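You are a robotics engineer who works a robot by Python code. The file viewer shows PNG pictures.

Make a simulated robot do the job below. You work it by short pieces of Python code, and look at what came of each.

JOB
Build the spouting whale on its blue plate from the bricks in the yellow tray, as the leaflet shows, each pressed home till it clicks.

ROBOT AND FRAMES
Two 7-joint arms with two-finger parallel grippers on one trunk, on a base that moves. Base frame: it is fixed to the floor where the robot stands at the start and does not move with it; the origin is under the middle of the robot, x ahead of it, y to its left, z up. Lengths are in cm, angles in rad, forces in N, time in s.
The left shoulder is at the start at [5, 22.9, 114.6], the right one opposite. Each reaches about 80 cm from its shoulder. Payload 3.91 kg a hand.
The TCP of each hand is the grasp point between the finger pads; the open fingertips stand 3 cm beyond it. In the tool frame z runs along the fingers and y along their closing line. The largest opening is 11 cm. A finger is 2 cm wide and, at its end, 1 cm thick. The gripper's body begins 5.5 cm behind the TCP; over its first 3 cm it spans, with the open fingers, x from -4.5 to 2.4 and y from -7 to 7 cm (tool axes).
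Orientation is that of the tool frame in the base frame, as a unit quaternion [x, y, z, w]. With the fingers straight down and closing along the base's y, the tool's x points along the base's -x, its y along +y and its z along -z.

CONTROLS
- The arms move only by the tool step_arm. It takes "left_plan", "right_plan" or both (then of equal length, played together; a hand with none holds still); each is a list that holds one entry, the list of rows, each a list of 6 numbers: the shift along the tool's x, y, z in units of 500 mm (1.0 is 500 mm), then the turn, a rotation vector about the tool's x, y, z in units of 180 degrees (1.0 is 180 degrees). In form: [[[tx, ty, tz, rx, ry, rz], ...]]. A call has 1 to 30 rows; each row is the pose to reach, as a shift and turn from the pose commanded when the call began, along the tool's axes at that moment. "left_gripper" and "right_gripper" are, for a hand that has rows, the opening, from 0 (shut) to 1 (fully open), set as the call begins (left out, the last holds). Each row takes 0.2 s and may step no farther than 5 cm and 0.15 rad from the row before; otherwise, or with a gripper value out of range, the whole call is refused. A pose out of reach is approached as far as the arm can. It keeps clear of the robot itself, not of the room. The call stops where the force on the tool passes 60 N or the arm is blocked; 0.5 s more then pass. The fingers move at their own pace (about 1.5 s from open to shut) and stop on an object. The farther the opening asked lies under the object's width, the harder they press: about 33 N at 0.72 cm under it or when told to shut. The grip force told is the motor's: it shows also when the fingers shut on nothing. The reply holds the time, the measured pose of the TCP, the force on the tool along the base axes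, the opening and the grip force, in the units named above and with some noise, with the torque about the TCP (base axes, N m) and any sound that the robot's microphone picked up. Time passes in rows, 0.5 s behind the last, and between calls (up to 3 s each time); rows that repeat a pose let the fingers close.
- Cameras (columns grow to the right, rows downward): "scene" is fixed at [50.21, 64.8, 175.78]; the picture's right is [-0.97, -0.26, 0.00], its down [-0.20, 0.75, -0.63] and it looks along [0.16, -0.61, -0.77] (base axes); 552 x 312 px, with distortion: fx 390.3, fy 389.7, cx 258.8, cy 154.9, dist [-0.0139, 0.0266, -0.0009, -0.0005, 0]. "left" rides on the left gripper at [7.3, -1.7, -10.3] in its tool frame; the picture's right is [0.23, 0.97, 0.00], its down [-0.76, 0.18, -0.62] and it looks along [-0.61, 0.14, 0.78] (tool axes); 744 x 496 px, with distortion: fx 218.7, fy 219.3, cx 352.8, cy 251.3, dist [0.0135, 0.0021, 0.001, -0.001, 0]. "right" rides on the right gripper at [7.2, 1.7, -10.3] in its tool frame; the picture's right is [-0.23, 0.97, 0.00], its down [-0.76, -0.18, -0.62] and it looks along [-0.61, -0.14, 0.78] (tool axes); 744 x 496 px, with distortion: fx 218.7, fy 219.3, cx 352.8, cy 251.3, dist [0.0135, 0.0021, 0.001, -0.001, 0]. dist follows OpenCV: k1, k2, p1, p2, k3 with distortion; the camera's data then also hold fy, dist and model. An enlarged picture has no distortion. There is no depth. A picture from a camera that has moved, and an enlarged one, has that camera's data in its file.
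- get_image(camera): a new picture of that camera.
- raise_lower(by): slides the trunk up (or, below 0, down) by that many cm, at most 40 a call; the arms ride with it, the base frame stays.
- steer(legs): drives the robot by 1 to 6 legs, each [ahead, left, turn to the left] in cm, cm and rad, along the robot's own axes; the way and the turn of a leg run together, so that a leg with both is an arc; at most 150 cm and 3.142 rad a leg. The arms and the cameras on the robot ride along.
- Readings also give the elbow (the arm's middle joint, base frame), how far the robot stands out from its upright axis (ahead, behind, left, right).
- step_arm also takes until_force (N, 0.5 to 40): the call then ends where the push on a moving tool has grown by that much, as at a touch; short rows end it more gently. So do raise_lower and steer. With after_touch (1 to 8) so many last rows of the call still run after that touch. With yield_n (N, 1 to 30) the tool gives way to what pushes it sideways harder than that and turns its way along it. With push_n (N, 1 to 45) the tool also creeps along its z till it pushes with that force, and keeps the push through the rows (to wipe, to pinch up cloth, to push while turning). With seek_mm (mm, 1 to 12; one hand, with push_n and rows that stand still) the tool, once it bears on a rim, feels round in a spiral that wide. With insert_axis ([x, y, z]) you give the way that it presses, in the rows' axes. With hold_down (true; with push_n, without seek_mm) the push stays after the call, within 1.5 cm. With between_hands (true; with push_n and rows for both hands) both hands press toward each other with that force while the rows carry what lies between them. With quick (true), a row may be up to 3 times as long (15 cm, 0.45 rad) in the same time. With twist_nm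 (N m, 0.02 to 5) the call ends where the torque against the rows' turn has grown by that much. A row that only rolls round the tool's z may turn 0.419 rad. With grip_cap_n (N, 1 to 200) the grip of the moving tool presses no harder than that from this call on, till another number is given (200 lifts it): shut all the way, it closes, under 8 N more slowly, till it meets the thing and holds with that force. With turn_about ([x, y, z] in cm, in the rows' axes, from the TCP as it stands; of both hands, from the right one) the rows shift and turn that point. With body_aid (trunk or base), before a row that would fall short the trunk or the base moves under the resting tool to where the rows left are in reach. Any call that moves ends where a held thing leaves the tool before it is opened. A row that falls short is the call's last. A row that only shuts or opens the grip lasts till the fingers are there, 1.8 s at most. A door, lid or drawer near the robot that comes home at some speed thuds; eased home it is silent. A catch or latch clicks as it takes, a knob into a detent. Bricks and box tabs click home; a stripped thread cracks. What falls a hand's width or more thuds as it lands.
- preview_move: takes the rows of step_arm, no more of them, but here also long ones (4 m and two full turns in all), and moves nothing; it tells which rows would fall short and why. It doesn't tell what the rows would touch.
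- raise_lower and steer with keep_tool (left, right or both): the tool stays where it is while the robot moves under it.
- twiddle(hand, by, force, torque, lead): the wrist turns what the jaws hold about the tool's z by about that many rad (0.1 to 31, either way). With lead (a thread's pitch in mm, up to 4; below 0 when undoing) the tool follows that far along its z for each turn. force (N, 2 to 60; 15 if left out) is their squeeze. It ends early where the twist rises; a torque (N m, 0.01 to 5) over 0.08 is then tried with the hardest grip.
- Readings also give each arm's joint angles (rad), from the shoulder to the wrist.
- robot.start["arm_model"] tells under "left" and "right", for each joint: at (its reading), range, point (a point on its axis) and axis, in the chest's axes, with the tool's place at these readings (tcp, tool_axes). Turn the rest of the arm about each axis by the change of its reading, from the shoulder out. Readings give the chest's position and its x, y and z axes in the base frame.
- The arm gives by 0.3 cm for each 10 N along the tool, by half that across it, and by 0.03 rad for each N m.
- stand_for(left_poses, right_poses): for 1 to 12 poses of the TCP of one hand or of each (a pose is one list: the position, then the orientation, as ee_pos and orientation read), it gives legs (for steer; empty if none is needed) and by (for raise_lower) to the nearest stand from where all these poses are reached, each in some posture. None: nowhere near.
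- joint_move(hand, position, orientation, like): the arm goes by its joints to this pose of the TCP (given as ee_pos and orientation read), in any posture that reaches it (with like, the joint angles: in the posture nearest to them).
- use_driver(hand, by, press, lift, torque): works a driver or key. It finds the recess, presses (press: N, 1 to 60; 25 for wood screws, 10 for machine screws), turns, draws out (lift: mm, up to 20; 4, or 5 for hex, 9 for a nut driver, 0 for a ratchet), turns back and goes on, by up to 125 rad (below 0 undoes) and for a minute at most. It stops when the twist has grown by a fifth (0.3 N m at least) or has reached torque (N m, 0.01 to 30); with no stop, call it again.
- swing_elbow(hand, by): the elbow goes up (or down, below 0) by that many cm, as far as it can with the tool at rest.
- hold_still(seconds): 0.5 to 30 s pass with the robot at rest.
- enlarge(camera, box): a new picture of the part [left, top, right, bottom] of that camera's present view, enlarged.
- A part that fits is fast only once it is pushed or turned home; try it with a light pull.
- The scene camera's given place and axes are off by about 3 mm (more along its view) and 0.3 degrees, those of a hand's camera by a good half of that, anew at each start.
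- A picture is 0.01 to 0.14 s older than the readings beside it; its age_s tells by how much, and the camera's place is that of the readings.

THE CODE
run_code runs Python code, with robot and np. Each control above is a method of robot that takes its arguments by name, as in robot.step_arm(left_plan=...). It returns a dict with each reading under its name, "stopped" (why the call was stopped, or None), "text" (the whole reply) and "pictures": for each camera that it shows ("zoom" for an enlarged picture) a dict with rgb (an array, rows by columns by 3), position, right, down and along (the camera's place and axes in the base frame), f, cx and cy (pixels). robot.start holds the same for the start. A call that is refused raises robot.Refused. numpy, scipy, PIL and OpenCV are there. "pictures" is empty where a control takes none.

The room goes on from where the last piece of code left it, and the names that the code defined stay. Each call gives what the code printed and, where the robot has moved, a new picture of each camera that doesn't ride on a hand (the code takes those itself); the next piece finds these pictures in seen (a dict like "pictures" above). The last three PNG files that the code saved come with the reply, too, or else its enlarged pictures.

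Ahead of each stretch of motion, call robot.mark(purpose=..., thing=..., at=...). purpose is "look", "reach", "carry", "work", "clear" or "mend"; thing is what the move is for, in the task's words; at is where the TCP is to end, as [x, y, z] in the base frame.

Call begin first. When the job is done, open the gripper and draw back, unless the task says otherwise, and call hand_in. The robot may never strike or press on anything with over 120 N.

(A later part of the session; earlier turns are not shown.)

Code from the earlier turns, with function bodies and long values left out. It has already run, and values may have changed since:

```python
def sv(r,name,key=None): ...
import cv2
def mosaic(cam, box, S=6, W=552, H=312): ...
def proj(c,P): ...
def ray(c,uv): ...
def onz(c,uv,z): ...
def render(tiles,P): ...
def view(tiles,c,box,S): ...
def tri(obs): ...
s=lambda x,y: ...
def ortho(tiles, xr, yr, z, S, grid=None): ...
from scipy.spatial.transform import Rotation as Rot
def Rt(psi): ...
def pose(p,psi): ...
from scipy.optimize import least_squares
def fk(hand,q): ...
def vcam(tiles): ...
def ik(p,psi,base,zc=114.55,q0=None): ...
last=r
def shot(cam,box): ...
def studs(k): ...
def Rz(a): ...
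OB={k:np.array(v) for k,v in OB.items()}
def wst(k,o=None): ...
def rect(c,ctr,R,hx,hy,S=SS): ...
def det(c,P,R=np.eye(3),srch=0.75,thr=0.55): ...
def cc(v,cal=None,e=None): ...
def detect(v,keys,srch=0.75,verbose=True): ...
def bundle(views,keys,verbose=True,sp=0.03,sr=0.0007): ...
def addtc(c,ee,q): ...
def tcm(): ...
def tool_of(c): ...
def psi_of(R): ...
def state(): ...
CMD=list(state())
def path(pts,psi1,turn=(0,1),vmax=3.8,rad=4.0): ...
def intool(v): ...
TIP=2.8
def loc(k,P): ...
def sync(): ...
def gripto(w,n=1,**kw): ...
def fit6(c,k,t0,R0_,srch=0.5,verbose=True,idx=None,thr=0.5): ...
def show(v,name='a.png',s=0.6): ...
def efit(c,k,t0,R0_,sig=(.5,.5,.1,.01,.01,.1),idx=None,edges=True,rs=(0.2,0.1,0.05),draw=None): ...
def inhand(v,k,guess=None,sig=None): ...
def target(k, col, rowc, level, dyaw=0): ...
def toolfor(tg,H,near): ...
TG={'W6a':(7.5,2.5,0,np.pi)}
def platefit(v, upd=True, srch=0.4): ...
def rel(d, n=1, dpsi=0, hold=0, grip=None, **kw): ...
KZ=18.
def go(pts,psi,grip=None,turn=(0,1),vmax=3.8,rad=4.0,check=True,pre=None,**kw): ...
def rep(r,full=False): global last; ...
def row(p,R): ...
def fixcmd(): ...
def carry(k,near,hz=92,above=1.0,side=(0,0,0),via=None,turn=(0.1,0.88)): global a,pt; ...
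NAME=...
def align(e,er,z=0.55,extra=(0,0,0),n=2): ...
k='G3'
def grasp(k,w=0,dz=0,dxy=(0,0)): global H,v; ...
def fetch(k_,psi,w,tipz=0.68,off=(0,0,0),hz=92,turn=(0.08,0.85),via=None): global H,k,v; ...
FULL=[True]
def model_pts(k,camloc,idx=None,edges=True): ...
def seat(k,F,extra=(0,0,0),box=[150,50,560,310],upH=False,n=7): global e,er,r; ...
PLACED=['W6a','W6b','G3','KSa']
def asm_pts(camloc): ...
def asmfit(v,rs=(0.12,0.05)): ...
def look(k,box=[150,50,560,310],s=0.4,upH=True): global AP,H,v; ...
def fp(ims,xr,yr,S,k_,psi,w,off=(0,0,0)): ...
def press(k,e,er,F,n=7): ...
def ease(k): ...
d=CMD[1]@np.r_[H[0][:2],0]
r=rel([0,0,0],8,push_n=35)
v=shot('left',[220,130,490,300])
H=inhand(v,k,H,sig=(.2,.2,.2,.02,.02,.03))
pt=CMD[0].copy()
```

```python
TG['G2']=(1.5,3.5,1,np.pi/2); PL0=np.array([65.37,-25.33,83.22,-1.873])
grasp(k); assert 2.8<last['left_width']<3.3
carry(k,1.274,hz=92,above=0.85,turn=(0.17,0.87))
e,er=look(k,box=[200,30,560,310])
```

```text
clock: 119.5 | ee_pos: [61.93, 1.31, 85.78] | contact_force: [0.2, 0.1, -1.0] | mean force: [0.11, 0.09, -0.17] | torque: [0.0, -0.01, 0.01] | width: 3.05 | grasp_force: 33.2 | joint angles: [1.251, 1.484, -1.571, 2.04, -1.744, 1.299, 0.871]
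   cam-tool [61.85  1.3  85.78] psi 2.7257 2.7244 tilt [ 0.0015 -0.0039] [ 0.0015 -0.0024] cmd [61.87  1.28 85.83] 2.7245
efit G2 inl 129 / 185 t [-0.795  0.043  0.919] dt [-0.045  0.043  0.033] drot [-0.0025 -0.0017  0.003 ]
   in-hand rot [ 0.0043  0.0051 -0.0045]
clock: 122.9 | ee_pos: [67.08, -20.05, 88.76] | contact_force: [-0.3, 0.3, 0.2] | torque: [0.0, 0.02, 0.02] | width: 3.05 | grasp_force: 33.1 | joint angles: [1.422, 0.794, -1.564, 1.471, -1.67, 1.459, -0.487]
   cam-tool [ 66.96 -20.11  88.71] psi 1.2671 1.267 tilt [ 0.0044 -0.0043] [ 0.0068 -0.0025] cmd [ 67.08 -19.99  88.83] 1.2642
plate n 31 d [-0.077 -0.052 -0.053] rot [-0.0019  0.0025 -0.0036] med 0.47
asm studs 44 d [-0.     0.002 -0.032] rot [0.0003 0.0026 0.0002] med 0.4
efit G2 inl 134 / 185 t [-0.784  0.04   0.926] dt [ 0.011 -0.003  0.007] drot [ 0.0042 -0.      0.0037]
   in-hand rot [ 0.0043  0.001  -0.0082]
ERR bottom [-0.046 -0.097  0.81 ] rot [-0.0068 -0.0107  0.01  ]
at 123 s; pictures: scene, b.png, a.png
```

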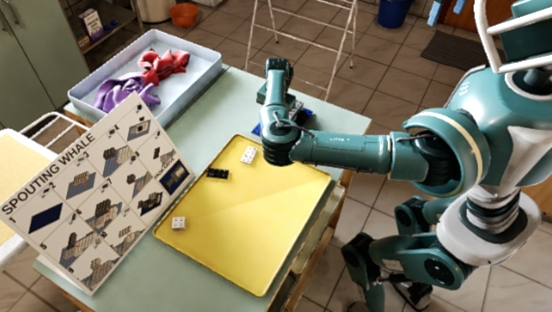

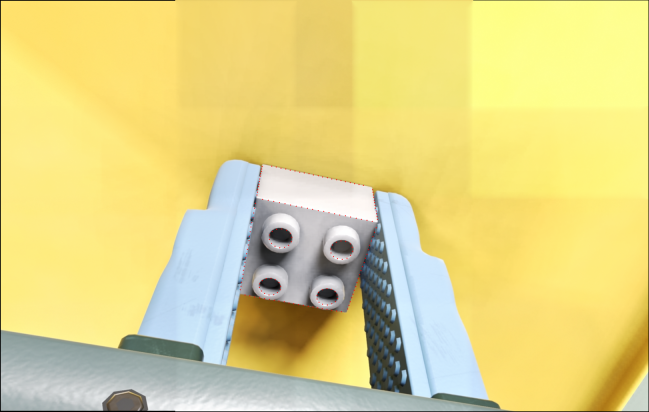

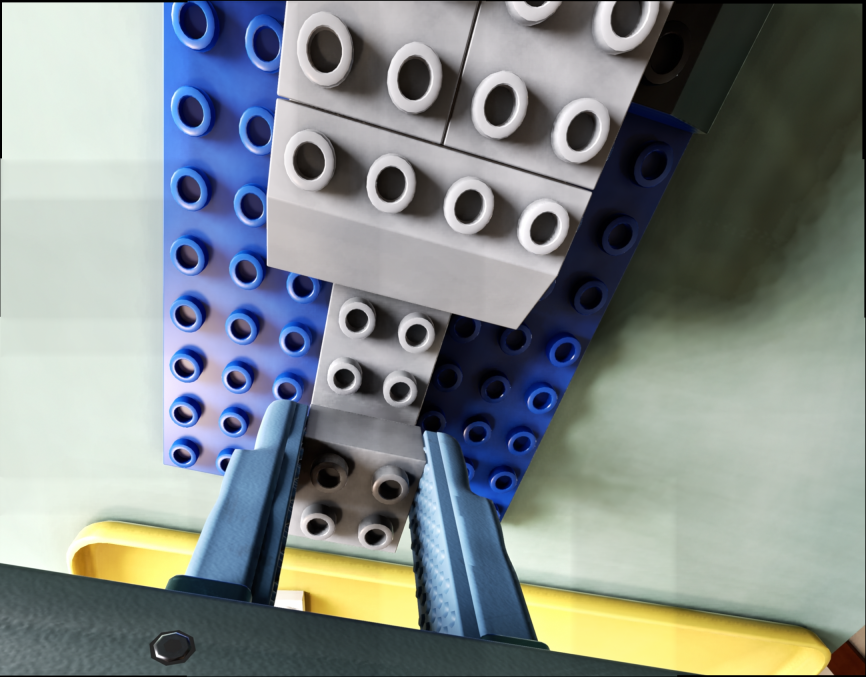

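```python
def setpress(k,F,box,n=6,tol=0.07,yawc=None):
    global e,er,r
    robot.mark(purpose='work',thing='press the '+NAME[k]+' home',at=list(pt))
    rel([-e[0],-e[1],0.32-e[2]],1 if e[2]<0.7 else 2,dpsi=-0.7*er[2] if yawc is None else yawc)
    e,er=look(k,box=box,upH=False)
    if np.hypot(*e[:2])<tol and abs(er[2])<0.012:
        r=rel([0,0,0],n,push_n=F); e,er=look(k,box=box)
setpress(k,15,[200,30,560,310],yawc=-0.004)
```

```text
clock: 123.6 | ee_pos: [67.12, -20.02, 88.28] | contact_force: [0.1, -1.2, 0.5] | torque: [0.0, 0.02, -0.03] | width: 3.05 | grasp_force: 33.0 | joint angles: [1.414, 0.794, -1.566, 1.468, -1.674, 1.45, -0.499]
   cam-tool [ 67.13 -19.88  88.3 ] psi 1.2583 1.2614 tilt [ 0.0072 -0.0043] [ 0.0052 -0.0037] cmd [ 67.12 -19.89  88.34] 1.2602
plate n 28 d [0.12  0.145 0.061] rot [-0.0017 -0.001  -0.001 ] med 0.38
asm studs 43 d [-0.001  0.003 -0.033] rot [ 0.0006 -0.0011  0.0001] med 0.41
ERR bottom [ 0.024 -0.007  0.334] rot [-0.0072 -0.0098  0.0023]
clock: 125.0 | ee_pos: [67.08, -20.08, 87.86] | contact_force: [-0.7, 3.4, 15.0] | mean force: [-0.59, 1.93, 11.0] | torque: [0.13, 0.21, -0.01] | width: 3.05 | grasp_force: 33.1 | joint angles: [1.405, 0.791, -1.566, 1.457, -1.677, 1.443, -0.504] | heard: click
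   cam-tool [ 67.06 -19.95  87.95] psi 1.2577 1.2614 tilt [ 0.0019 -0.005 ] [ 0.0052 -0.0037] cmd [ 67.12 -19.89  87.86] 1.2602
plate n 28 d [-0.091 -0.106  0.053] rot [-0.0021  0.0025 -0.003 ] med 0.41
asm studs 43 d [ 0.001  0.003 -0.033] rot [0.0005 0.0034 0.0004] med 0.41
efit G2 inl 119 / 185 t [-0.714  0.018  0.825] dt [ 0.07  -0.022 -0.101] drot [-0.0044  0.0002 -0.003 ]
   in-hand rot [ 0.0042  0.0053 -0.0051]
ERR bottom [-0.003 -0.048  0.041] rot [-0.0118 -0.0076  0.0015]
at 125 s; pictures: scene, a.png
```

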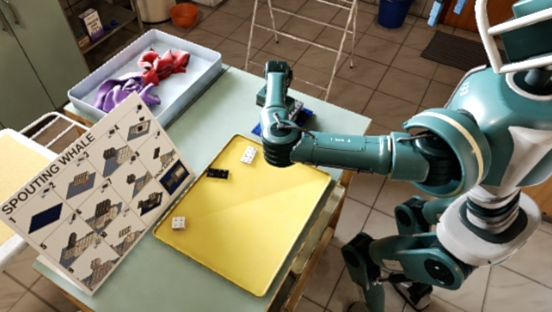

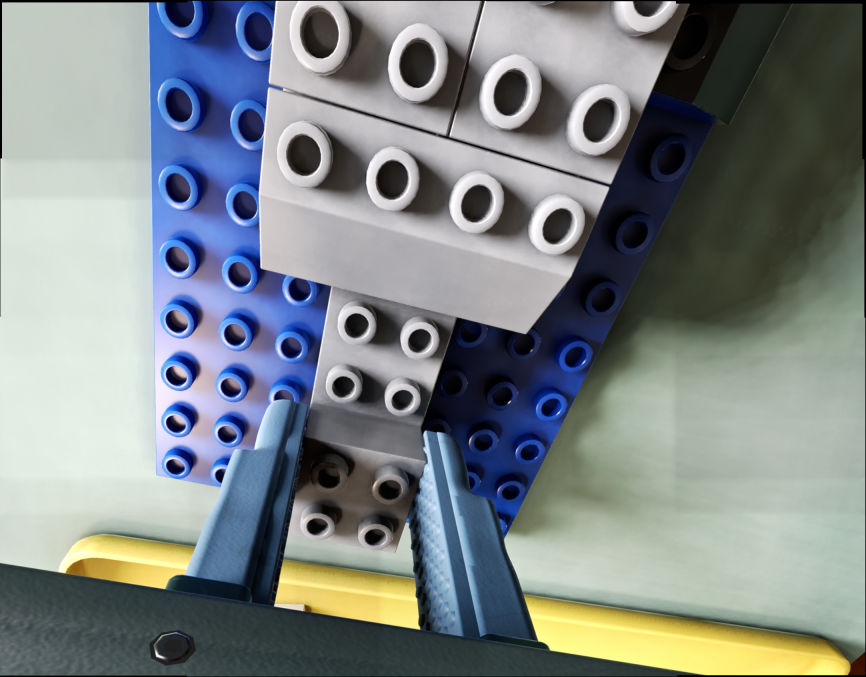

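```python
PLACED.append('G2'); H=(np.array([-0.77,0.03,0.9]),H[1]); ease(k)
CMD[1]=Rot.from_rotvec([-0.002,-0.003,0]).as_matrix()@CMD[1]
fetch('KP',OB['KP'][3]+2*np.pi,4.6,tipz=0.5,turn=(0.14,0.85),hz=92)
```

```text
clock: 125.7 | ee_pos: [67.08, -20.08, 87.87] | contact_force: [-0.4, -0.2, 2.4] | torque: [-0.01, 0.12, 0.01] | width: 3.05 | grasp_force: 32.9 | joint angles: [1.407, 0.792, -1.566, 1.463, -1.677, 1.443, -0.501]
   cam-tool [ 67.06 -19.94  87.96] psi 1.2578 1.2614 tilt [ 0.0021 -0.0046] [ 0.0052 -0.0037] cmd [ 67.12 -19.89  88.51] 1.2602
clock: 130.4 | ee_pos: [79.17, 0.84, 85.8] | contact_force: [0.3, -0.1, 0.2] | torque: [0.0, 0.01, -0.01] | width: 4.57 | grasp_force: 0.1 | joint angles: [1.326, 1.162, -1.538, 1.239, -1.602, 1.36, 0.906]
   cam-tool [79.37  1.03 85.78] psi 3.2629 3.2637 tilt [0.0046 0.0029] [0.0019 0.0021] cmd [79.34  0.89 85.88] 3.2617
efit KP inl 234 / 267 t [0.002 0.106 2.281] dt [ 0.061 -0.037  0.12 ] drot [-0.0022  0.0006 -0.0003]
   in-hand rot [-0.0001 -0.0043  0.0014]
at 130 s; pictures: scene, a.png
```

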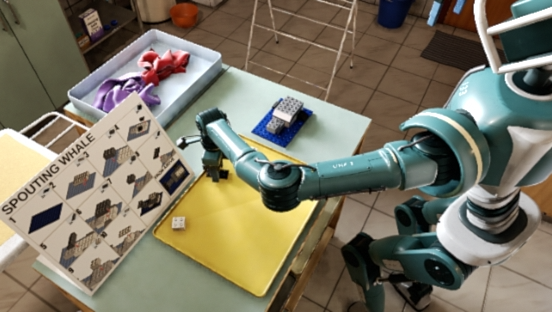

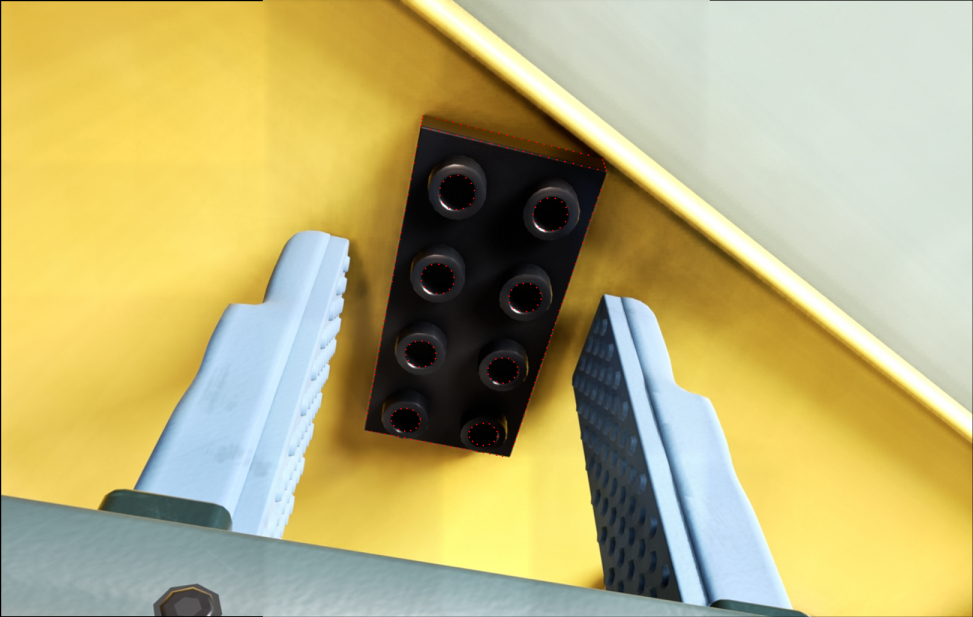

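```python
zs=[]
for bx in ([270,140,430,270],[290,135,440,280]):
    v=shot('left',bx); H=inhand(v,k,H,sig=(.3,.3,.3,.003,.003,.05)); zs.append(H[0][2])
dz=2.17-np.mean(zs); print(dz)
grasp(k,dz=dz)
H=inhand(v,k,H,sig=(.3,.3,.3,.01,.01,.05)); show({'rgb':v['drawn'][150:850,400:1200]},'b.png',1)
```

```text
efit KP inl 232 / 267 t [0.004 0.105 2.283] dt [ 0.002 -0.002  0.002] drot [-0.0012  0.0004  0.    ]
   in-hand rot [ 0.0011 -0.0039  0.0014]
efit KP inl 224 / 267 t [0.004 0.105 2.284] dt [-0.     0.001  0.   ] drot [-0.001   0.0001 -0.    ]
   in-hand rot [ 0.0021 -0.0038  0.0014]
-0.11344007807662848
clock: 131.1 | ee_pos: [79.22, 0.85, 85.75] | contact_force: [0.0, 0.5, 1.6] | mean force: [0.04, 0.22, 1.05] | torque: [0.02, -0.02, -0.02] | width: 3.08 | grasp_force: 32.7 | joint angles: [1.326, 1.161, -1.538, 1.236, -1.604, 1.36, 0.904]
   cam-tool [79.42  1.04 85.73] psi 3.2629 3.2637 tilt [0.0051 0.0028] [0.0019 0.0021] cmd [79.34  0.89 85.77] 3.2617
efit KP inl 195 / 267 t [-0.033  0.029  2.221] dt [-0.037  0.029  0.051] drot [-0.0011 -0.0008  0.0024]
   in-hand rot [ 0.0033 -0.0046 -0.001 ]
efit KP inl 194 / 267 t [-0.035  0.03   2.227] dt [-0.002  0.001  0.005] drot [-0.001  -0.0009 -0.0001]
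   in-hand rot [ 0.0043 -0.0055 -0.001 ]
at 131 s; pictures: scene, b.png
```

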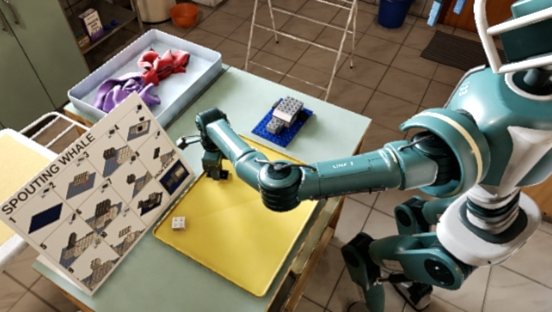

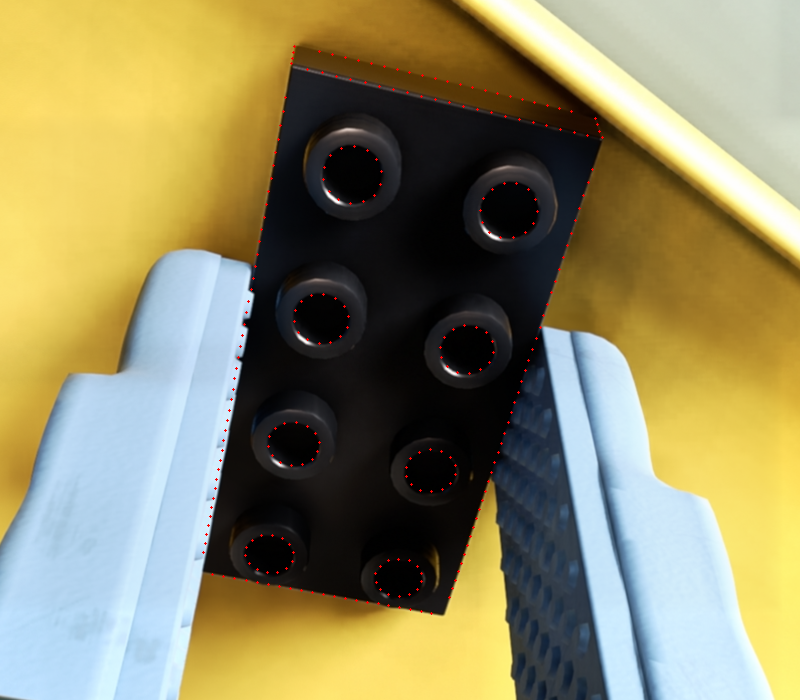

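```python
TG['KP']=(0.5,3.5,2,-np.pi/2)
OB['PL']=PL0.copy(); pt,a=toolfor(target(k,*TG[k]),H,2.84)
robot.mark(purpose='carry',thing=NAME[k]+' to its place on the whale',at=list(pt))
rel([-0.3,0.1,1.2],2)
v=shot('left',[270,140,430,270]); H=inhand(v,k,H,sig=(.3,.3,.3,.01,.01,.05)); show({'rgb':v['drawn']},'b.png',0.7)
```

```text
clock: 131.9 | ee_pos: [79.0, 1.0, 86.88] | contact_force: [1.0, -0.8, 0.1] | torque: [-0.01, 0.01, -0.02] | width: 3.08 | grasp_force: 33.3 | joint angles: [1.344, 1.18, -1.529, 1.267, -1.606, 1.386, 0.916]
   cam-tool [78.96  0.96 86.96] psi 3.2634 3.2637 tilt [0.0014 0.0023] [0.0018 0.0041] cmd [79.04  0.99 86.97] 3.2617
efit KP inl 199 / 267 t [-0.036  0.027  2.226] dt [-0.001 -0.003 -0.   ] drot [0.0011 0.0021 0.0001]
   in-hand rot [ 0.0031 -0.0034 -0.0011]
at 132 s; pictures: scene, b.png
```

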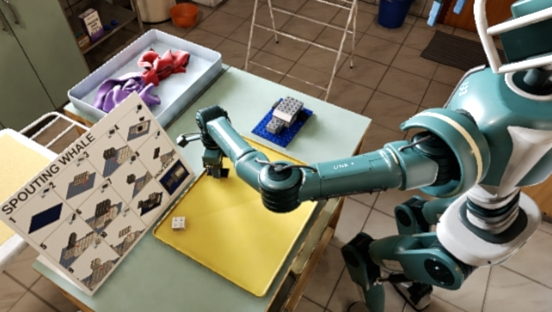

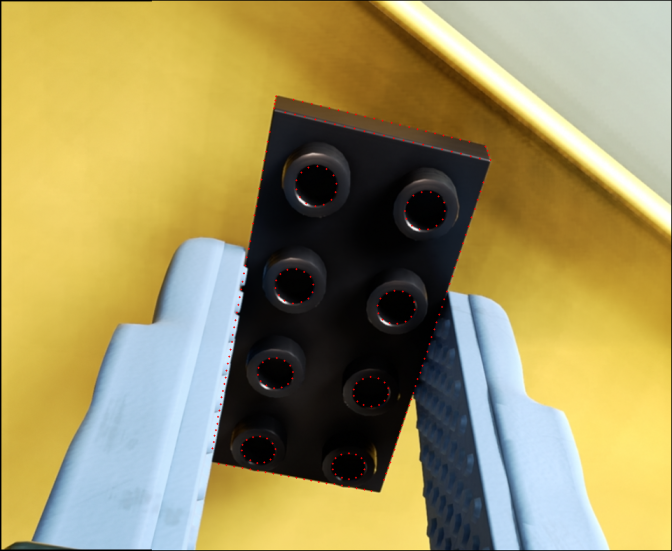

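```python
fixcmd(); p=CMD[0]
go([[p[0]-2,p[1]-3,92.8],[pt[0],pt[1],92.8],pt+[0,0,0.9]],a,turn=(0.05,0.85),rad=3,vmax=3.2)
e,er=look(k,box=[250,70,640,310])
```

```text
clock: 134.5 | ee_pos: [67.88, -17.77, 90.83] | contact_force: [0.6, 0.2, -0.2] | torque: [-0.01, -0.03, -0.01] | width: 3.08 | grasp_force: 33.2 | joint angles: [1.429, 0.864, -1.511, 1.51, -1.66, 1.522, 1.047]
   cam-tool [ 67.92 -17.77  90.85] psi 2.8351 2.8386 tilt [-0.0018  0.0038] [-0.0033  0.0046] cmd [ 67.79 -17.67  90.83] 2.8384
plate n 24 d [ 0.065 -0.207 -0.023] rot [-0.0031  0.0009 -0.0074] med 0.2
asm studs 51 d [0.001 0.012 0.041] rot [0.0001 0.0017 0.    ] med 0.21
efit KP inl 212 / 267 t [-0.03   0.029  2.215] dt [ 0.006  0.002 -0.011] drot [ 0.0008 -0.0005  0.0011]
   in-hand rot [ 0.0023 -0.0039 -0.0021]
ERR bottom [-0.003  0.133  0.915] rot [0.007  0.003  0.0052]
at 135 s; pictures: scene, a.png
```

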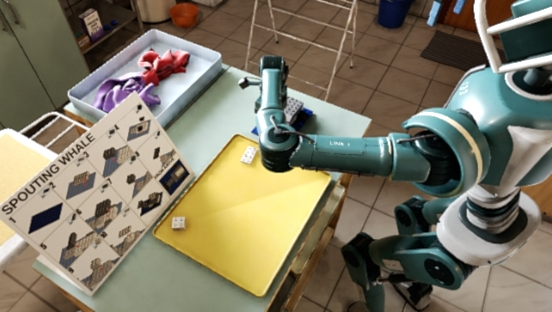

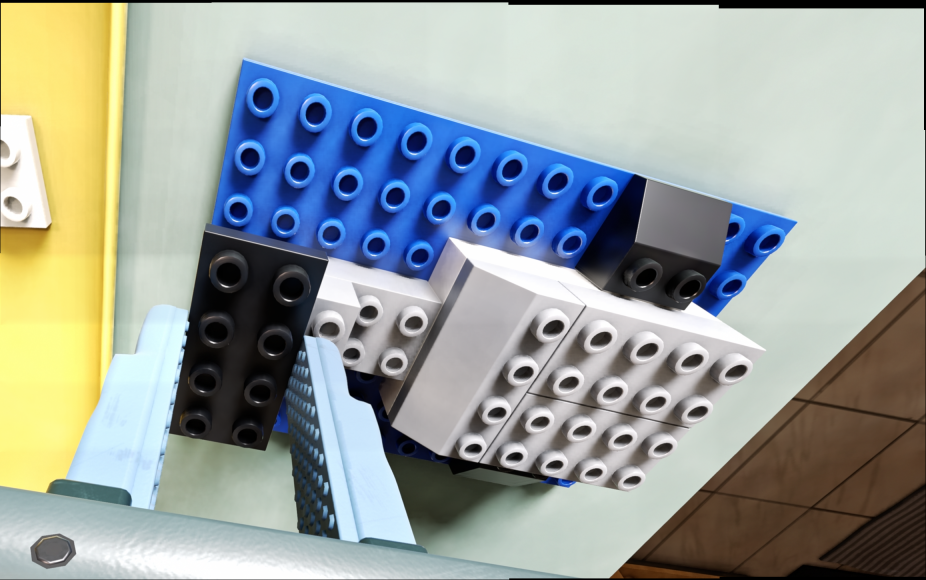

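```python
setpress(k,9,[250,70,640,310],n=6)
```

```text
clock: 135.4 | ee_pos: [67.86, -17.71, 90.35] | contact_force: [0.3, -0.9, -0.1] | torque: [-0.03, -0.02, 0.02] | width: 3.08 | grasp_force: 33.0 | joint angles: [1.419, 0.859, -1.515, 1.503, -1.665, 1.51, 1.045]
   cam-tool [ 67.95 -17.82  90.26] psi 2.8359 2.8386 tilt [0.     0.0035] [-0.0033  0.0046] cmd [ 67.8  -17.81  90.23] 2.8348
plate n 25 d [0.121 0.086 0.026] rot [-0.002   0.0006 -0.0061] med 0.21
asm studs 50 d [-0.001  0.012  0.032] rot [ 0.0006  0.0007 -0.    ] med 0.22
ERR bottom [-0.13   0.015  0.308] rot [0.0063 0.0023 0.0122]
at 135 s; pictures: scene, a.png
```

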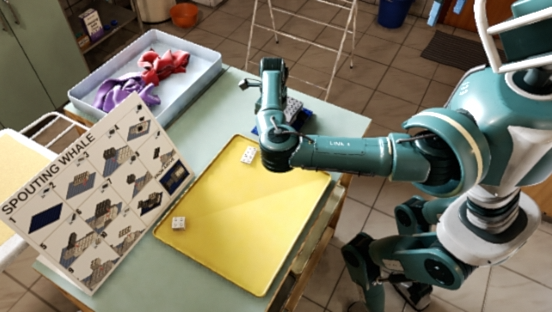

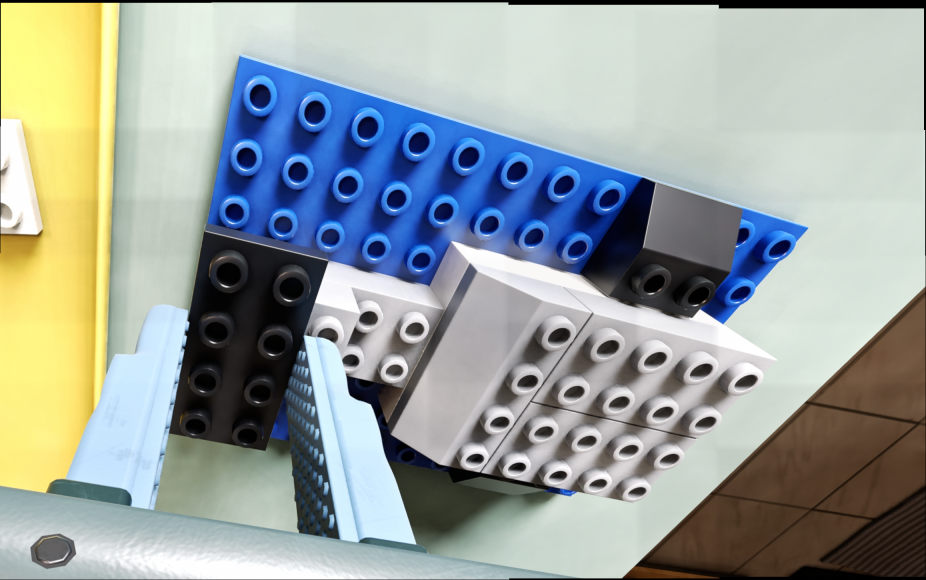

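```python
vs=shot('scene',[245,90,325,155]); show(vs,'c.png',1.5)
keep=OB['PL'].copy(); OB['PL']=np.array([65.355,-25.232,83.223,-1.868]); detect(vs,['PL'],srch=0.5)
if 'PL' in vs['obs']:
    idx,U=vs['obs']['PL']; print(np.c_[idx,(onz(cc(vs),U,83.223)-wst('PL')[idx])[:,:2]].round(3))
OB['PL']=keep
e,er=look(k,box=[280,80,520,290],s=0.8)
```

```text
scene PL 7 / 96 [ 0.115 -0.048] r 0.254
[[ 7.     0.26  -0.26 ]
 [40.     0.16  -0.011]
 [41.     0.143 -0.039]
 [48.     0.115 -0.018]
 [49.     0.123 -0.048]
 [56.     0.1   -0.013]
 [57.     0.106 -0.026]]
plate n 21 d [-0.005  0.001 -0.003] rot [-0.0013  0.0011 -0.0007] med 0.24
asm studs 41 d [0.001 0.008 0.032] rot [0.001  0.0009 0.0007] med 0.27
efit KP inl 207 / 267 t [-0.03   0.028  2.213] dt [ 0.    -0.001 -0.003] drot [-0.0003  0.0005 -0.0017]
   in-hand rot [ 0.0026 -0.0034 -0.0004]
ERR bottom [-0.127  0.02   0.311] rot [0.006  0.0015 0.0104]
at 135 s; pictures: c.png, a.png
```

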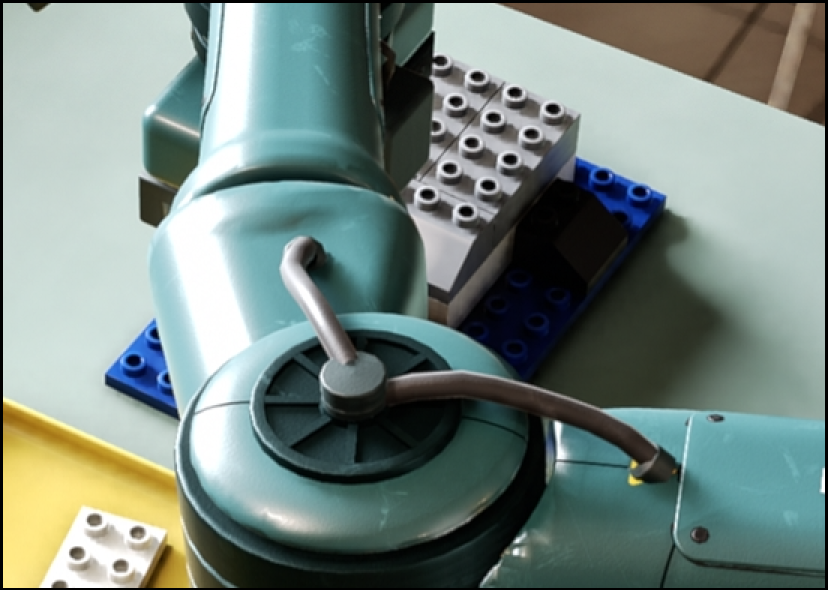

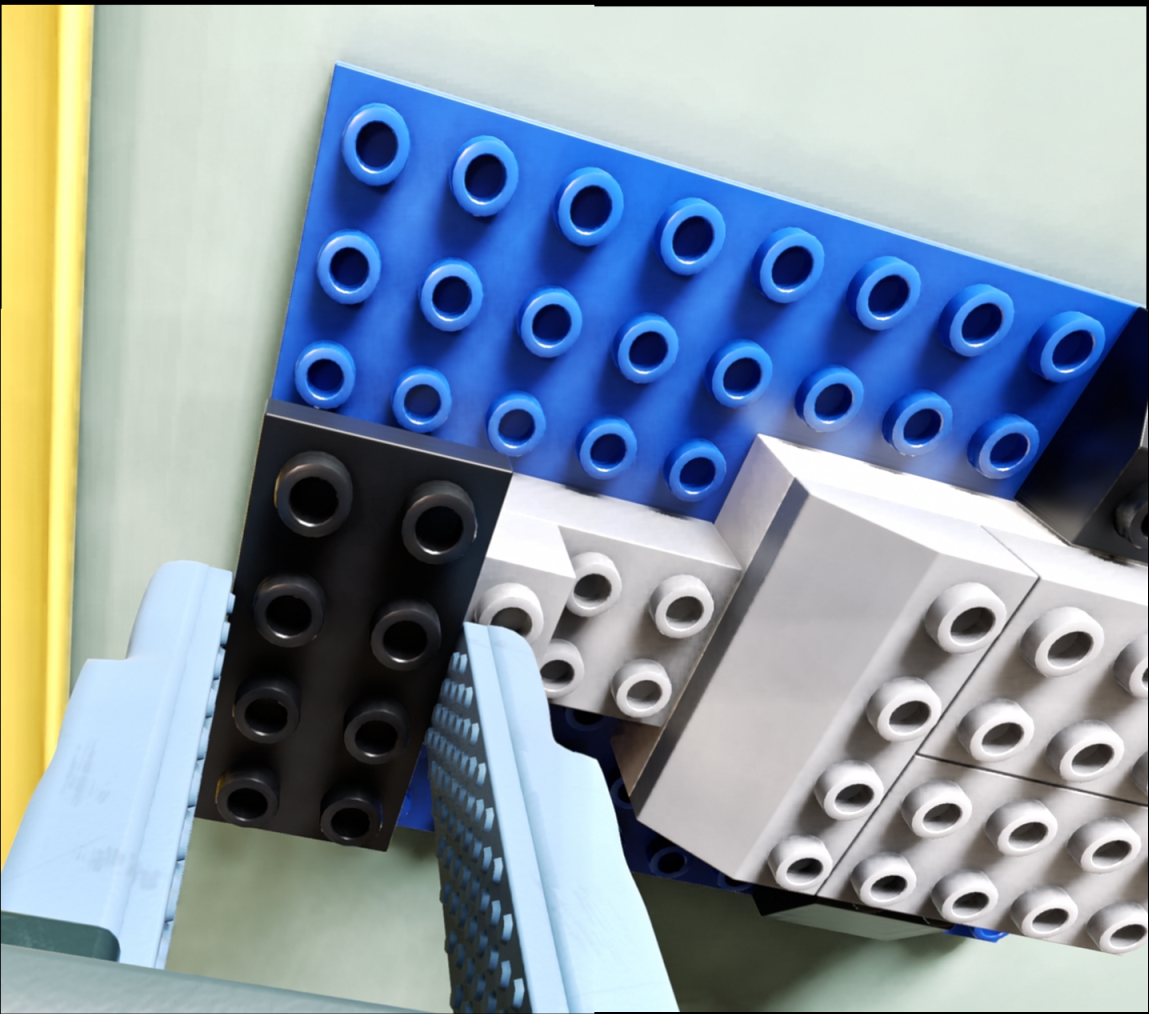

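```python
c=cc(v,e=np.zeros(6)); d=v['rgb'].copy(); tp,Rp=AP; o=OB['PL']; Ra=Rp@Rz(o[3]).T
def drawb(d,c,k_,t,R,col=(255,0,0)):
    P,T,G=model_pts(k_,R.T@(c['position']-t))
    for u in proj(c,t+P@R.T): cv2.circle(d,(int(round(u[0])),int(round(u[1]))),1,col,-1)
for k_,col in(('G2',(255,0,0)),('KP',(0,255,0))):
    tg=target(k_,*TG[k_]); drawb(d,c,k_,tp+Ra@(tg[:3]-o[:3]),Ra@Rz(tg[3]),col)
show({'rgb':d[450:1120,200:950]},'a.png',1.8); show({'rgb':v['drawn'][450:1120,200:950]},'b.png',1.2)
```

```text
at 135 s; pictures: a.png, b.png
```

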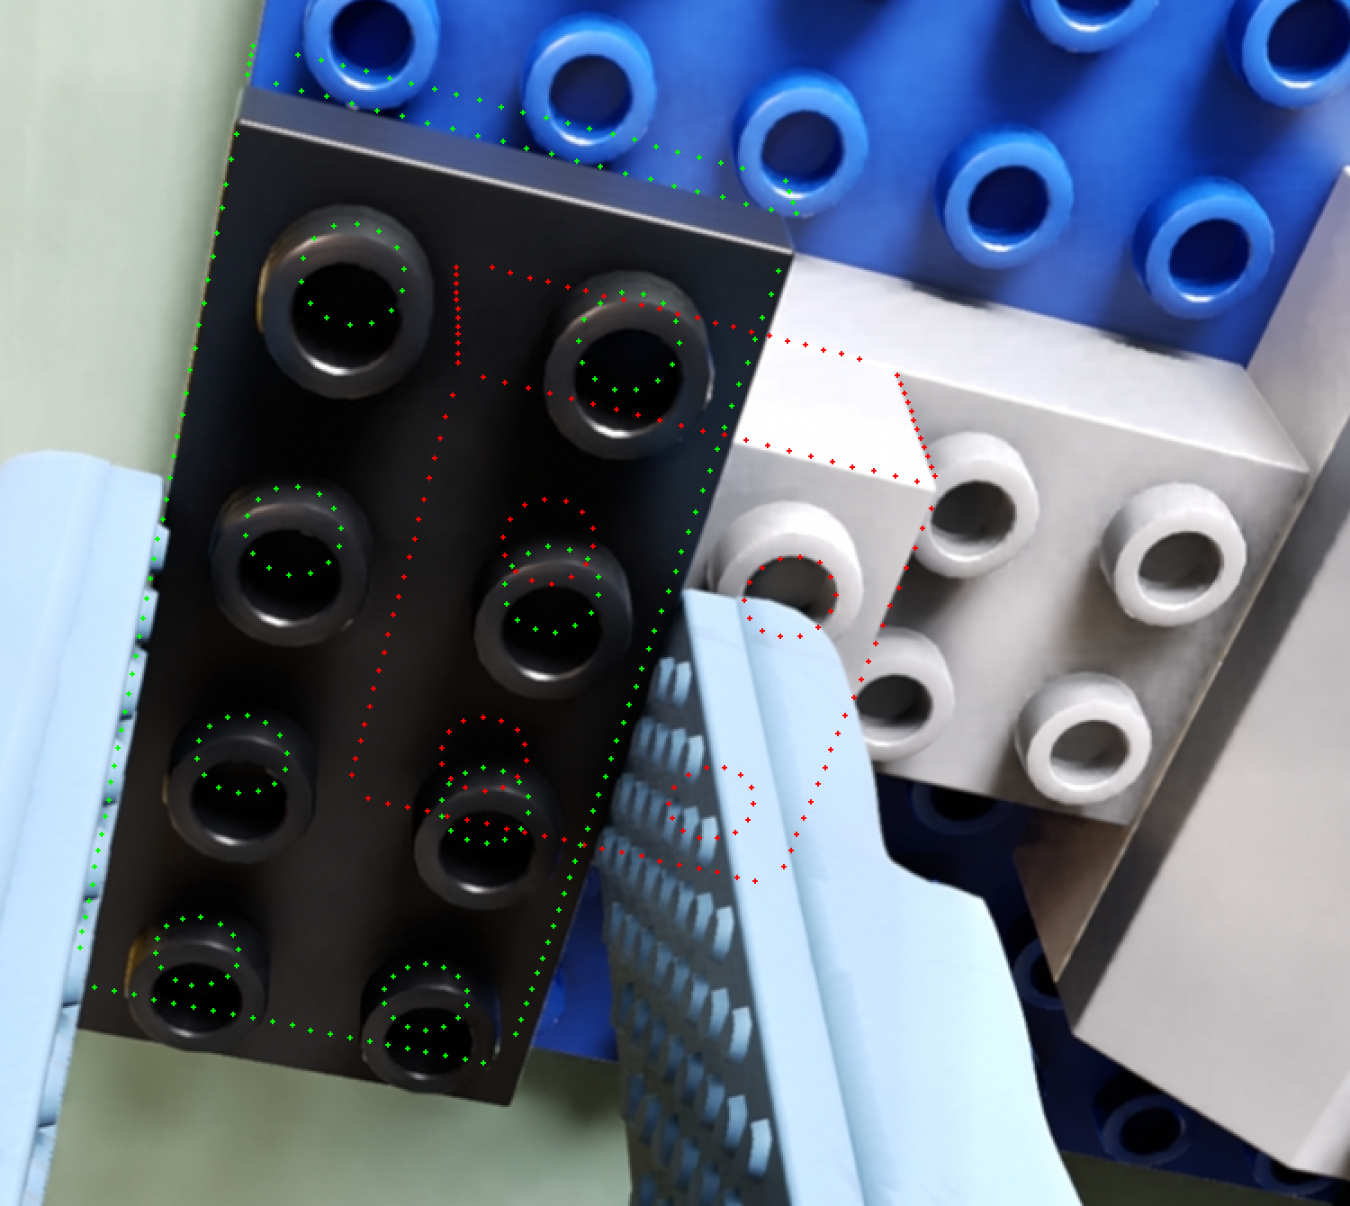

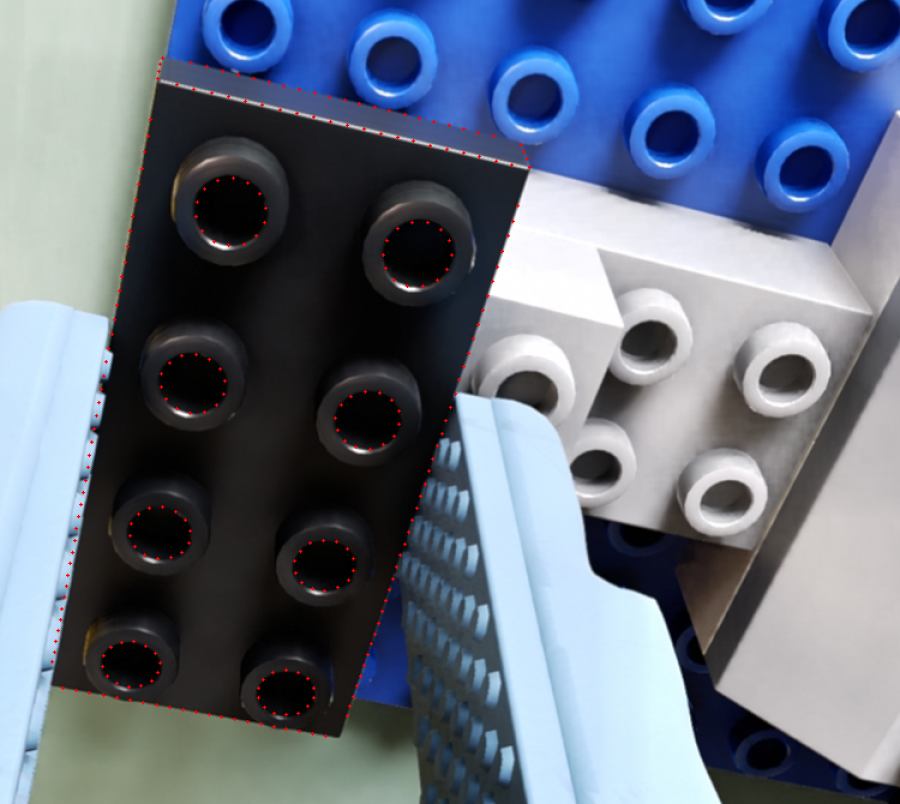

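```python
rel([0.12,-0.02,0],1,dpsi=-0.007)
e,er=look(k,box=[250,70,640,310])
vs=shot('scene',[245,90,325,155])
keep=OB['PL'].copy(); OB['PL']=np.array([65.355,-25.232,83.223,-1.868]); detect(vs,['PL'],srch=0.55)
if 'PL' in vs['obs']:
    idx,U=vs['obs']['PL']; print(np.c_[idx,(onz(cc(vs),U,83.223)-wst('PL')[idx])[:,:2]].round(3))
OB['PL']=keep
```

```text
clock: 135.9 | ee_pos: [67.99, -17.84, 90.23] | contact_force: [-0.2, 0.3, 0.2] | torque: [-0.03, -0.01, -0.03] | width: 3.08 | grasp_force: 32.9 | joint angles: [1.419, 0.855, -1.515, 1.494, -1.663, 1.51, 1.031]
   cam-tool [ 68.04 -17.91  90.11] psi 2.8287 2.8304 tilt [-0.0024  0.0056] [-0.003   0.0065] cmd [ 67.92 -17.83  90.23] 2.8278
plate n 24 d [-0.004 -0.082 -0.144] rot [-0.0019  0.001   0.0005] med 0.22
asm studs 51 d [-0.     0.013  0.043] rot [0.0014 0.0018 0.0001] med 0.24
efit KP inl 213 / 267 t [-0.032  0.03   2.22 ] dt [-0.003  0.002  0.007] drot [ 0.0006 -0.0012  0.002 ]
   in-hand rot [ 0.002  -0.0047 -0.0024]
ERR bottom [-0.049  0.01   0.285] rot [0.0075 0.0043 0.0052]
scene PL 7 / 96 [ 0.133 -0.073] r 0.253
[[ 7.     0.28  -0.298]
 [40.     0.174 -0.031]
 [41.     0.17  -0.058]
 [48.     0.132 -0.04 ]
 [49.     0.127 -0.076]
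 [56.     0.102 -0.028]
 [57.     0.134 -0.069]]
at 136 s; pictures: scene, a.png
```

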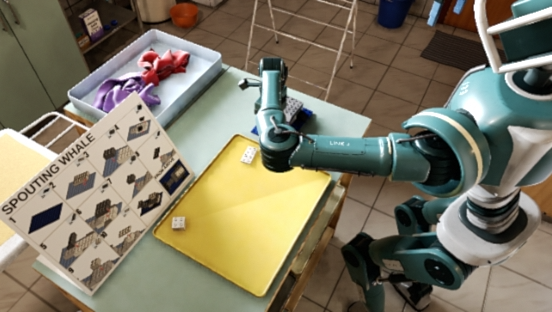

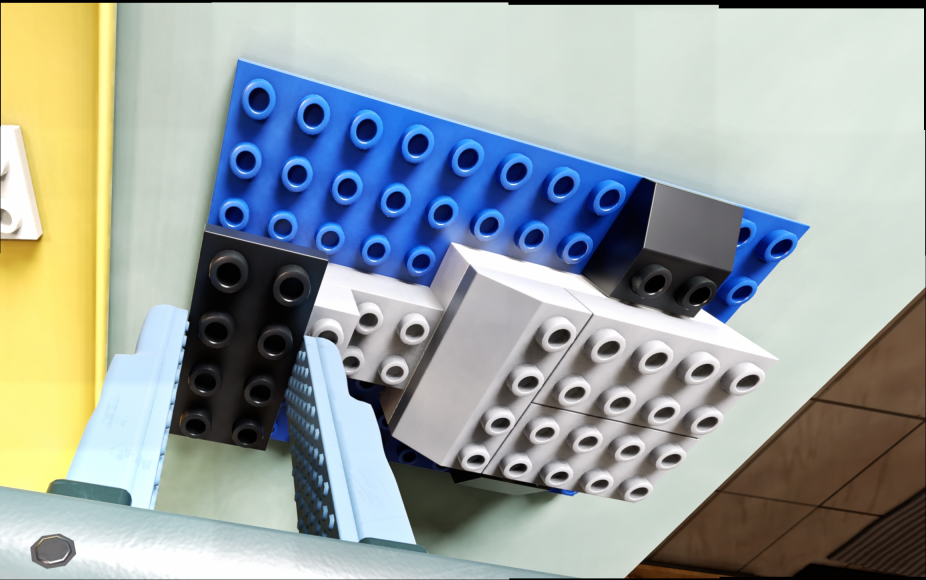

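```python
r=rel([0,0,0],6,push_n=9); e,er=look(k,box=[250,70,640,310])
```

```text
clock: 137.3 | ee_pos: [68.06, -17.86, 89.87] | contact_force: [-1.0, 3.1, 9.3] | mean force: [0.02, 1.47, 5.98] | torque: [-0.08, 0.07, -0.03] | width: 3.08 | grasp_force: 32.7 | joint angles: [1.41, 0.855, -1.515, 1.492, -1.669, 1.497, 1.03]
   cam-tool [ 68.08 -17.92  89.83] psi 2.8259 2.8284 tilt [-0.0001 -0.0014] [-0.002   0.0003] cmd [ 67.92 -17.83  89.87] 2.8278
plate n 25 d [ 0.017 -0.022  0.086] rot [-0.0032  0.0008 -0.0038] med 0.3
asm studs 50 d [-0.001  0.013  0.039] rot [-0.0002  0.0013  0.    ] med 0.25
efit KP inl 209 / 267 t [-0.036  0.032  2.225] dt [-0.003  0.002  0.004] drot [ 0.0015 -0.0003  0.0012]
   in-hand rot [ 0.0005 -0.0049 -0.0035]
ERR bottom [-0.055  0.009 -0.072] rot [0.0008 0.0033 0.0075]
at 137 s; pictures: scene, a.png
```

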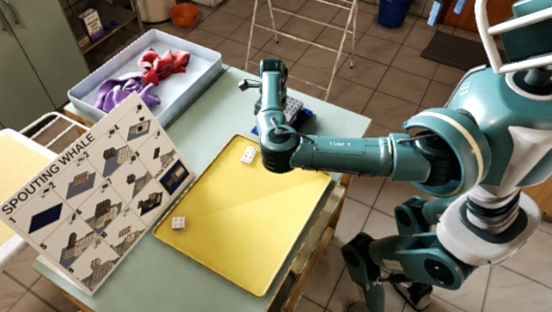

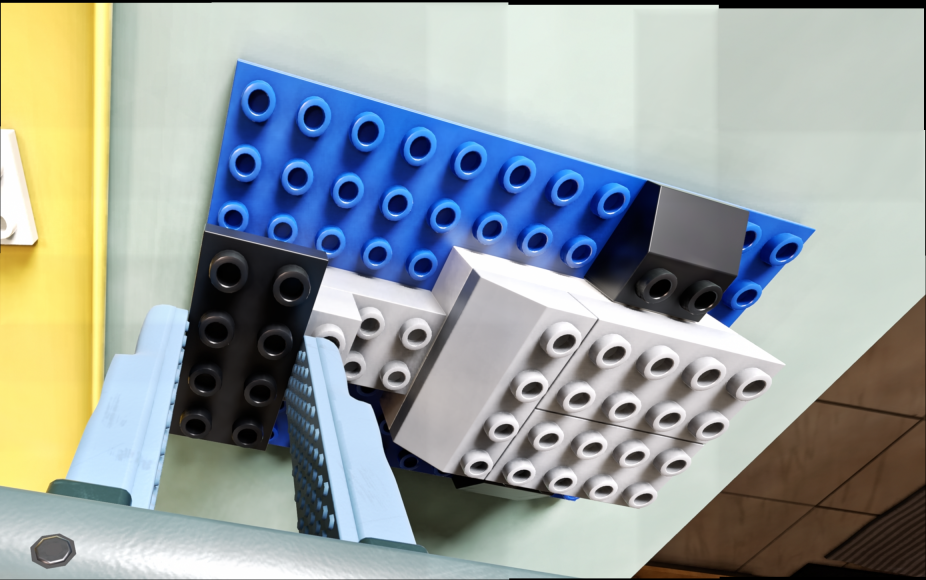

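```python
r=rel([0,0,0],5,push_n=20); e,er=look(k,box=[250,70,640,310])
```

```text
clock: 138.5 | ee_pos: [68.06, -17.84, 89.84] | contact_force: [-0.8, 5.9, 19.4] | mean force: [-0.82, 4.7, 17.76] | torque: [-0.22, 0.17, -0.06] | width: 3.08 | grasp_force: 33.0 | joint angles: [1.405, 0.857, -1.511, 1.491, -1.669, 1.491, 1.025] | heard: click
   cam-tool [ 67.96 -17.72  89.86] psi 2.826 2.8284 tilt [-0.0025 -0.0075] [-0.0012 -0.0079] cmd [ 67.92 -17.83  89.84] 2.8278
plate n 23 d [-0.132  0.185  0.046] rot [-0.0023  0.0015 -0.    ] med 0.21
asm studs 50 d [0.001 0.012 0.047] rot [0.0012 0.0039 0.0002] med 0.23
efit KP inl 209 / 267 t [-0.037  0.031  2.228] dt [-0.002 -0.001  0.003] drot [ 0.0007 -0.0003 -0.0004]
   in-hand rot [-0.0003 -0.0052 -0.0031]
ERR bottom [-0.058  0.005 -0.099] rot [-0.0074  0.0036  0.0071]
at 139 s; pictures: scene, a.png
```

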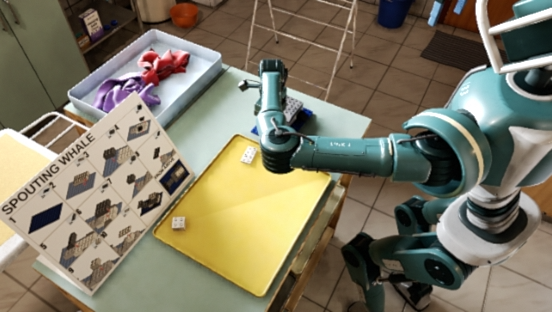

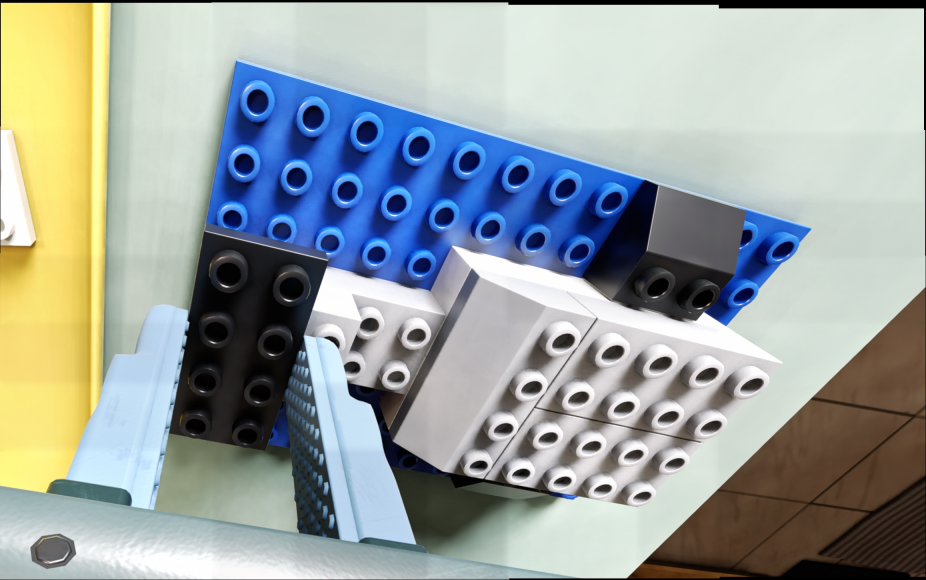

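```python
PLACED.append('KP'); PL0=np.array([65.5,-25.44,83.22,-1.888]); FAR=Rz(PL0[3])@[0,1,0]; HEAD=Rz(PL0[3])@[1,0,0]
robot.mark(purpose='clear',thing=NAME[k],at=list(pt+[0,0,3]))
rel([0,0,1.02],1)
OB['PL']=PL0.copy(); OB[k]=target(k,*TG[k]); CMD[0]=np.array([68.02,-17.84,89.86-last['left_contact_force'][2]/KZ])
assert last['left_contact_force'][2]<3
fetch('W2',OB['W2'][3],4.6,tipz=0.8,turn=(0.1,0.8),hz=93)
```

```text
clock: 139.2 | ee_pos: [68.06, -17.89, 89.87] | contact_force: [0.1, 0.2, 2.5] | torque: [-0.03, 0.01, 0.0] | width: 3.08 | grasp_force: 33.6 | joint angles: [1.41, 0.855, -1.513, 1.494, -1.669, 1.503, 1.03]
   cam-tool [ 67.99 -17.9   89.89] psi 2.8265 2.8284 tilt [-0.0017  0.0018] [-0.0017  0.0023] cmd [ 67.92 -17.83  90.86] 2.8278
clock: 143.2 | ee_pos: [83.71, 19.99, 86.29] | contact_force: [-0.4, 0.5, 0.6] | torque: [0.0, 0.02, -0.01] | width: 4.55 | grasp_force: 0.0 | joint angles: [1.278, 1.325, -1.532, 0.862, -1.466, 1.339, -1.031]
   cam-tool [83.76 19.98 86.27] psi 1.8822 1.8818 tilt [-0.0002  0.0027] [-0.0004  0.0028] cmd [83.71 20.   86.18] 1.8813
efit W2 inl 170 / 185 t [ 0.095 -0.024  1.342] dt [ 0.134 -0.059 -0.021] drot [-0.0008  0.0002  0.0054]
   in-hand rot [ 0.0001  0.0028 -0.0044]
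at 143 s; pictures: scene, a.png
```

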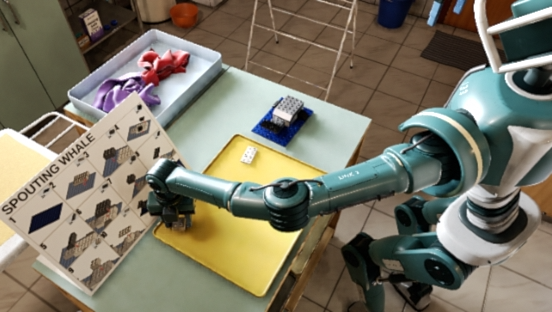

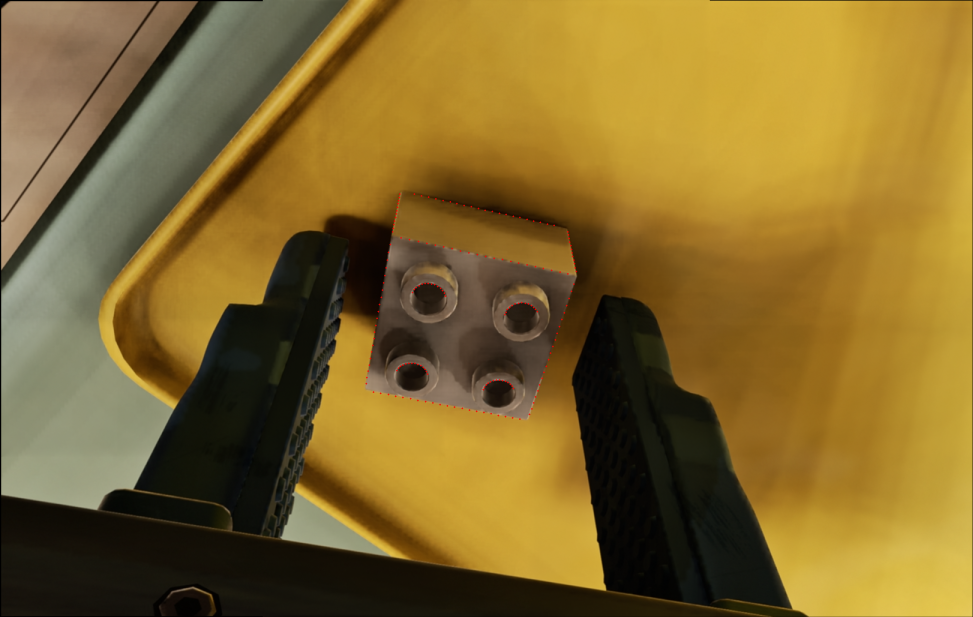

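```python
def scene_plate():
    global PL0,FAR,HEAD
    vs=shot('scene',[245,88,325,155]); show(vs,'c.png',1.8)
    OB['PL']=PL0.copy(); detect(vs,['PL'],srch=0.4,verbose=False); idx,U=vs['obs']['PL']; c=cc(vs); Q=onz(c,U,83.223)
    f=lambda x:(wst('PL',np.r_[x[:2],83.223,x[2]])[idx]-Q)[:,:2].ravel()
    x=least_squares(f,PL0[[0,1,3]],loss='cauchy',f_scale=0.03).x; print('scene plate',len(idx),x.round(3))
    PL0=np.array([x[0],x[1]-0.04,83.22,x[2]]); FAR=Rz(PL0[3])@[0,1,0]; HEAD=Rz(PL0[3])@[1,0,0]
scene_plate()
TG['W2']=(8.5,3.5,2,np.pi)
grasp(k); assert 2.8<last['left_width']<3.3
carry(k,1.254,hz=94,above=0.9)
e,er=look(k,box=[230,90,520,310])
```

```text
scene plate 41 [ 65.401 -25.769  -1.89 ]
clock: 143.9 | ee_pos: [83.72, 19.99, 86.31] | contact_force: [-0.3, 1.0, -0.5] | mean force: [-0.1, 0.06, -0.09] | torque: [0.0, 0.0, 0.0] | width: 3.04 | grasp_force: 33.0 | joint angles: [1.278, 1.326, -1.532, 0.864, -1.468, 1.339, -1.031]
   cam-tool [83.77 19.97 86.28] psi 1.8822 1.8818 tilt [0.0002 0.0026] [0.0007 0.0044] cmd [83.71 20.   86.18] 1.8813
efit W2 inl 147 / 185 t [0.088 0.018 1.367] dt [-0.007  0.018  0.026] drot [-0.0004 -0.0011 -0.0031]
   in-hand rot [ 0.0006  0.0017 -0.0013]
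clock: 148.1 | ee_pos: [63.99, -30.33, 91.2] | contact_force: [-0.2, 0.3, -0.4] | torque: [0.02, 0.01, -0.01] | width: 3.04 | grasp_force: 33.3 | joint angles: [1.466, 0.476, -1.536, 1.22, -1.651, 1.525, -0.438]
   cam-tool [ 63.97 -30.36  91.14] psi 1.254 1.257 tilt [-0.0023 -0.002 ] [0. 0.] cmd [ 63.94 -30.29  91.25] 1.2503
plate n 26 d [0.023 0.012 0.003] rot [ 0.0001 -0.0008  0.0013] med 0.35
asm studs 36 d [-0.004 -0.004  0.013] rot [-0.0006  0.0002 -0.0007] med 0.32
efit W2 inl 169 / 185 t [0.087 0.015 1.387] dt [-0.001 -0.003  0.02 ] drot [-0.0005 -0.0021  0.0012]
   in-hand rot [ 0.001  -0.0004 -0.0024]
ERR bottom [ 0.008 -0.087  0.757] rot [-0.0013  0.001   0.0043]
at 148 s; pictures: scene, c.png, b.png, a.png
```

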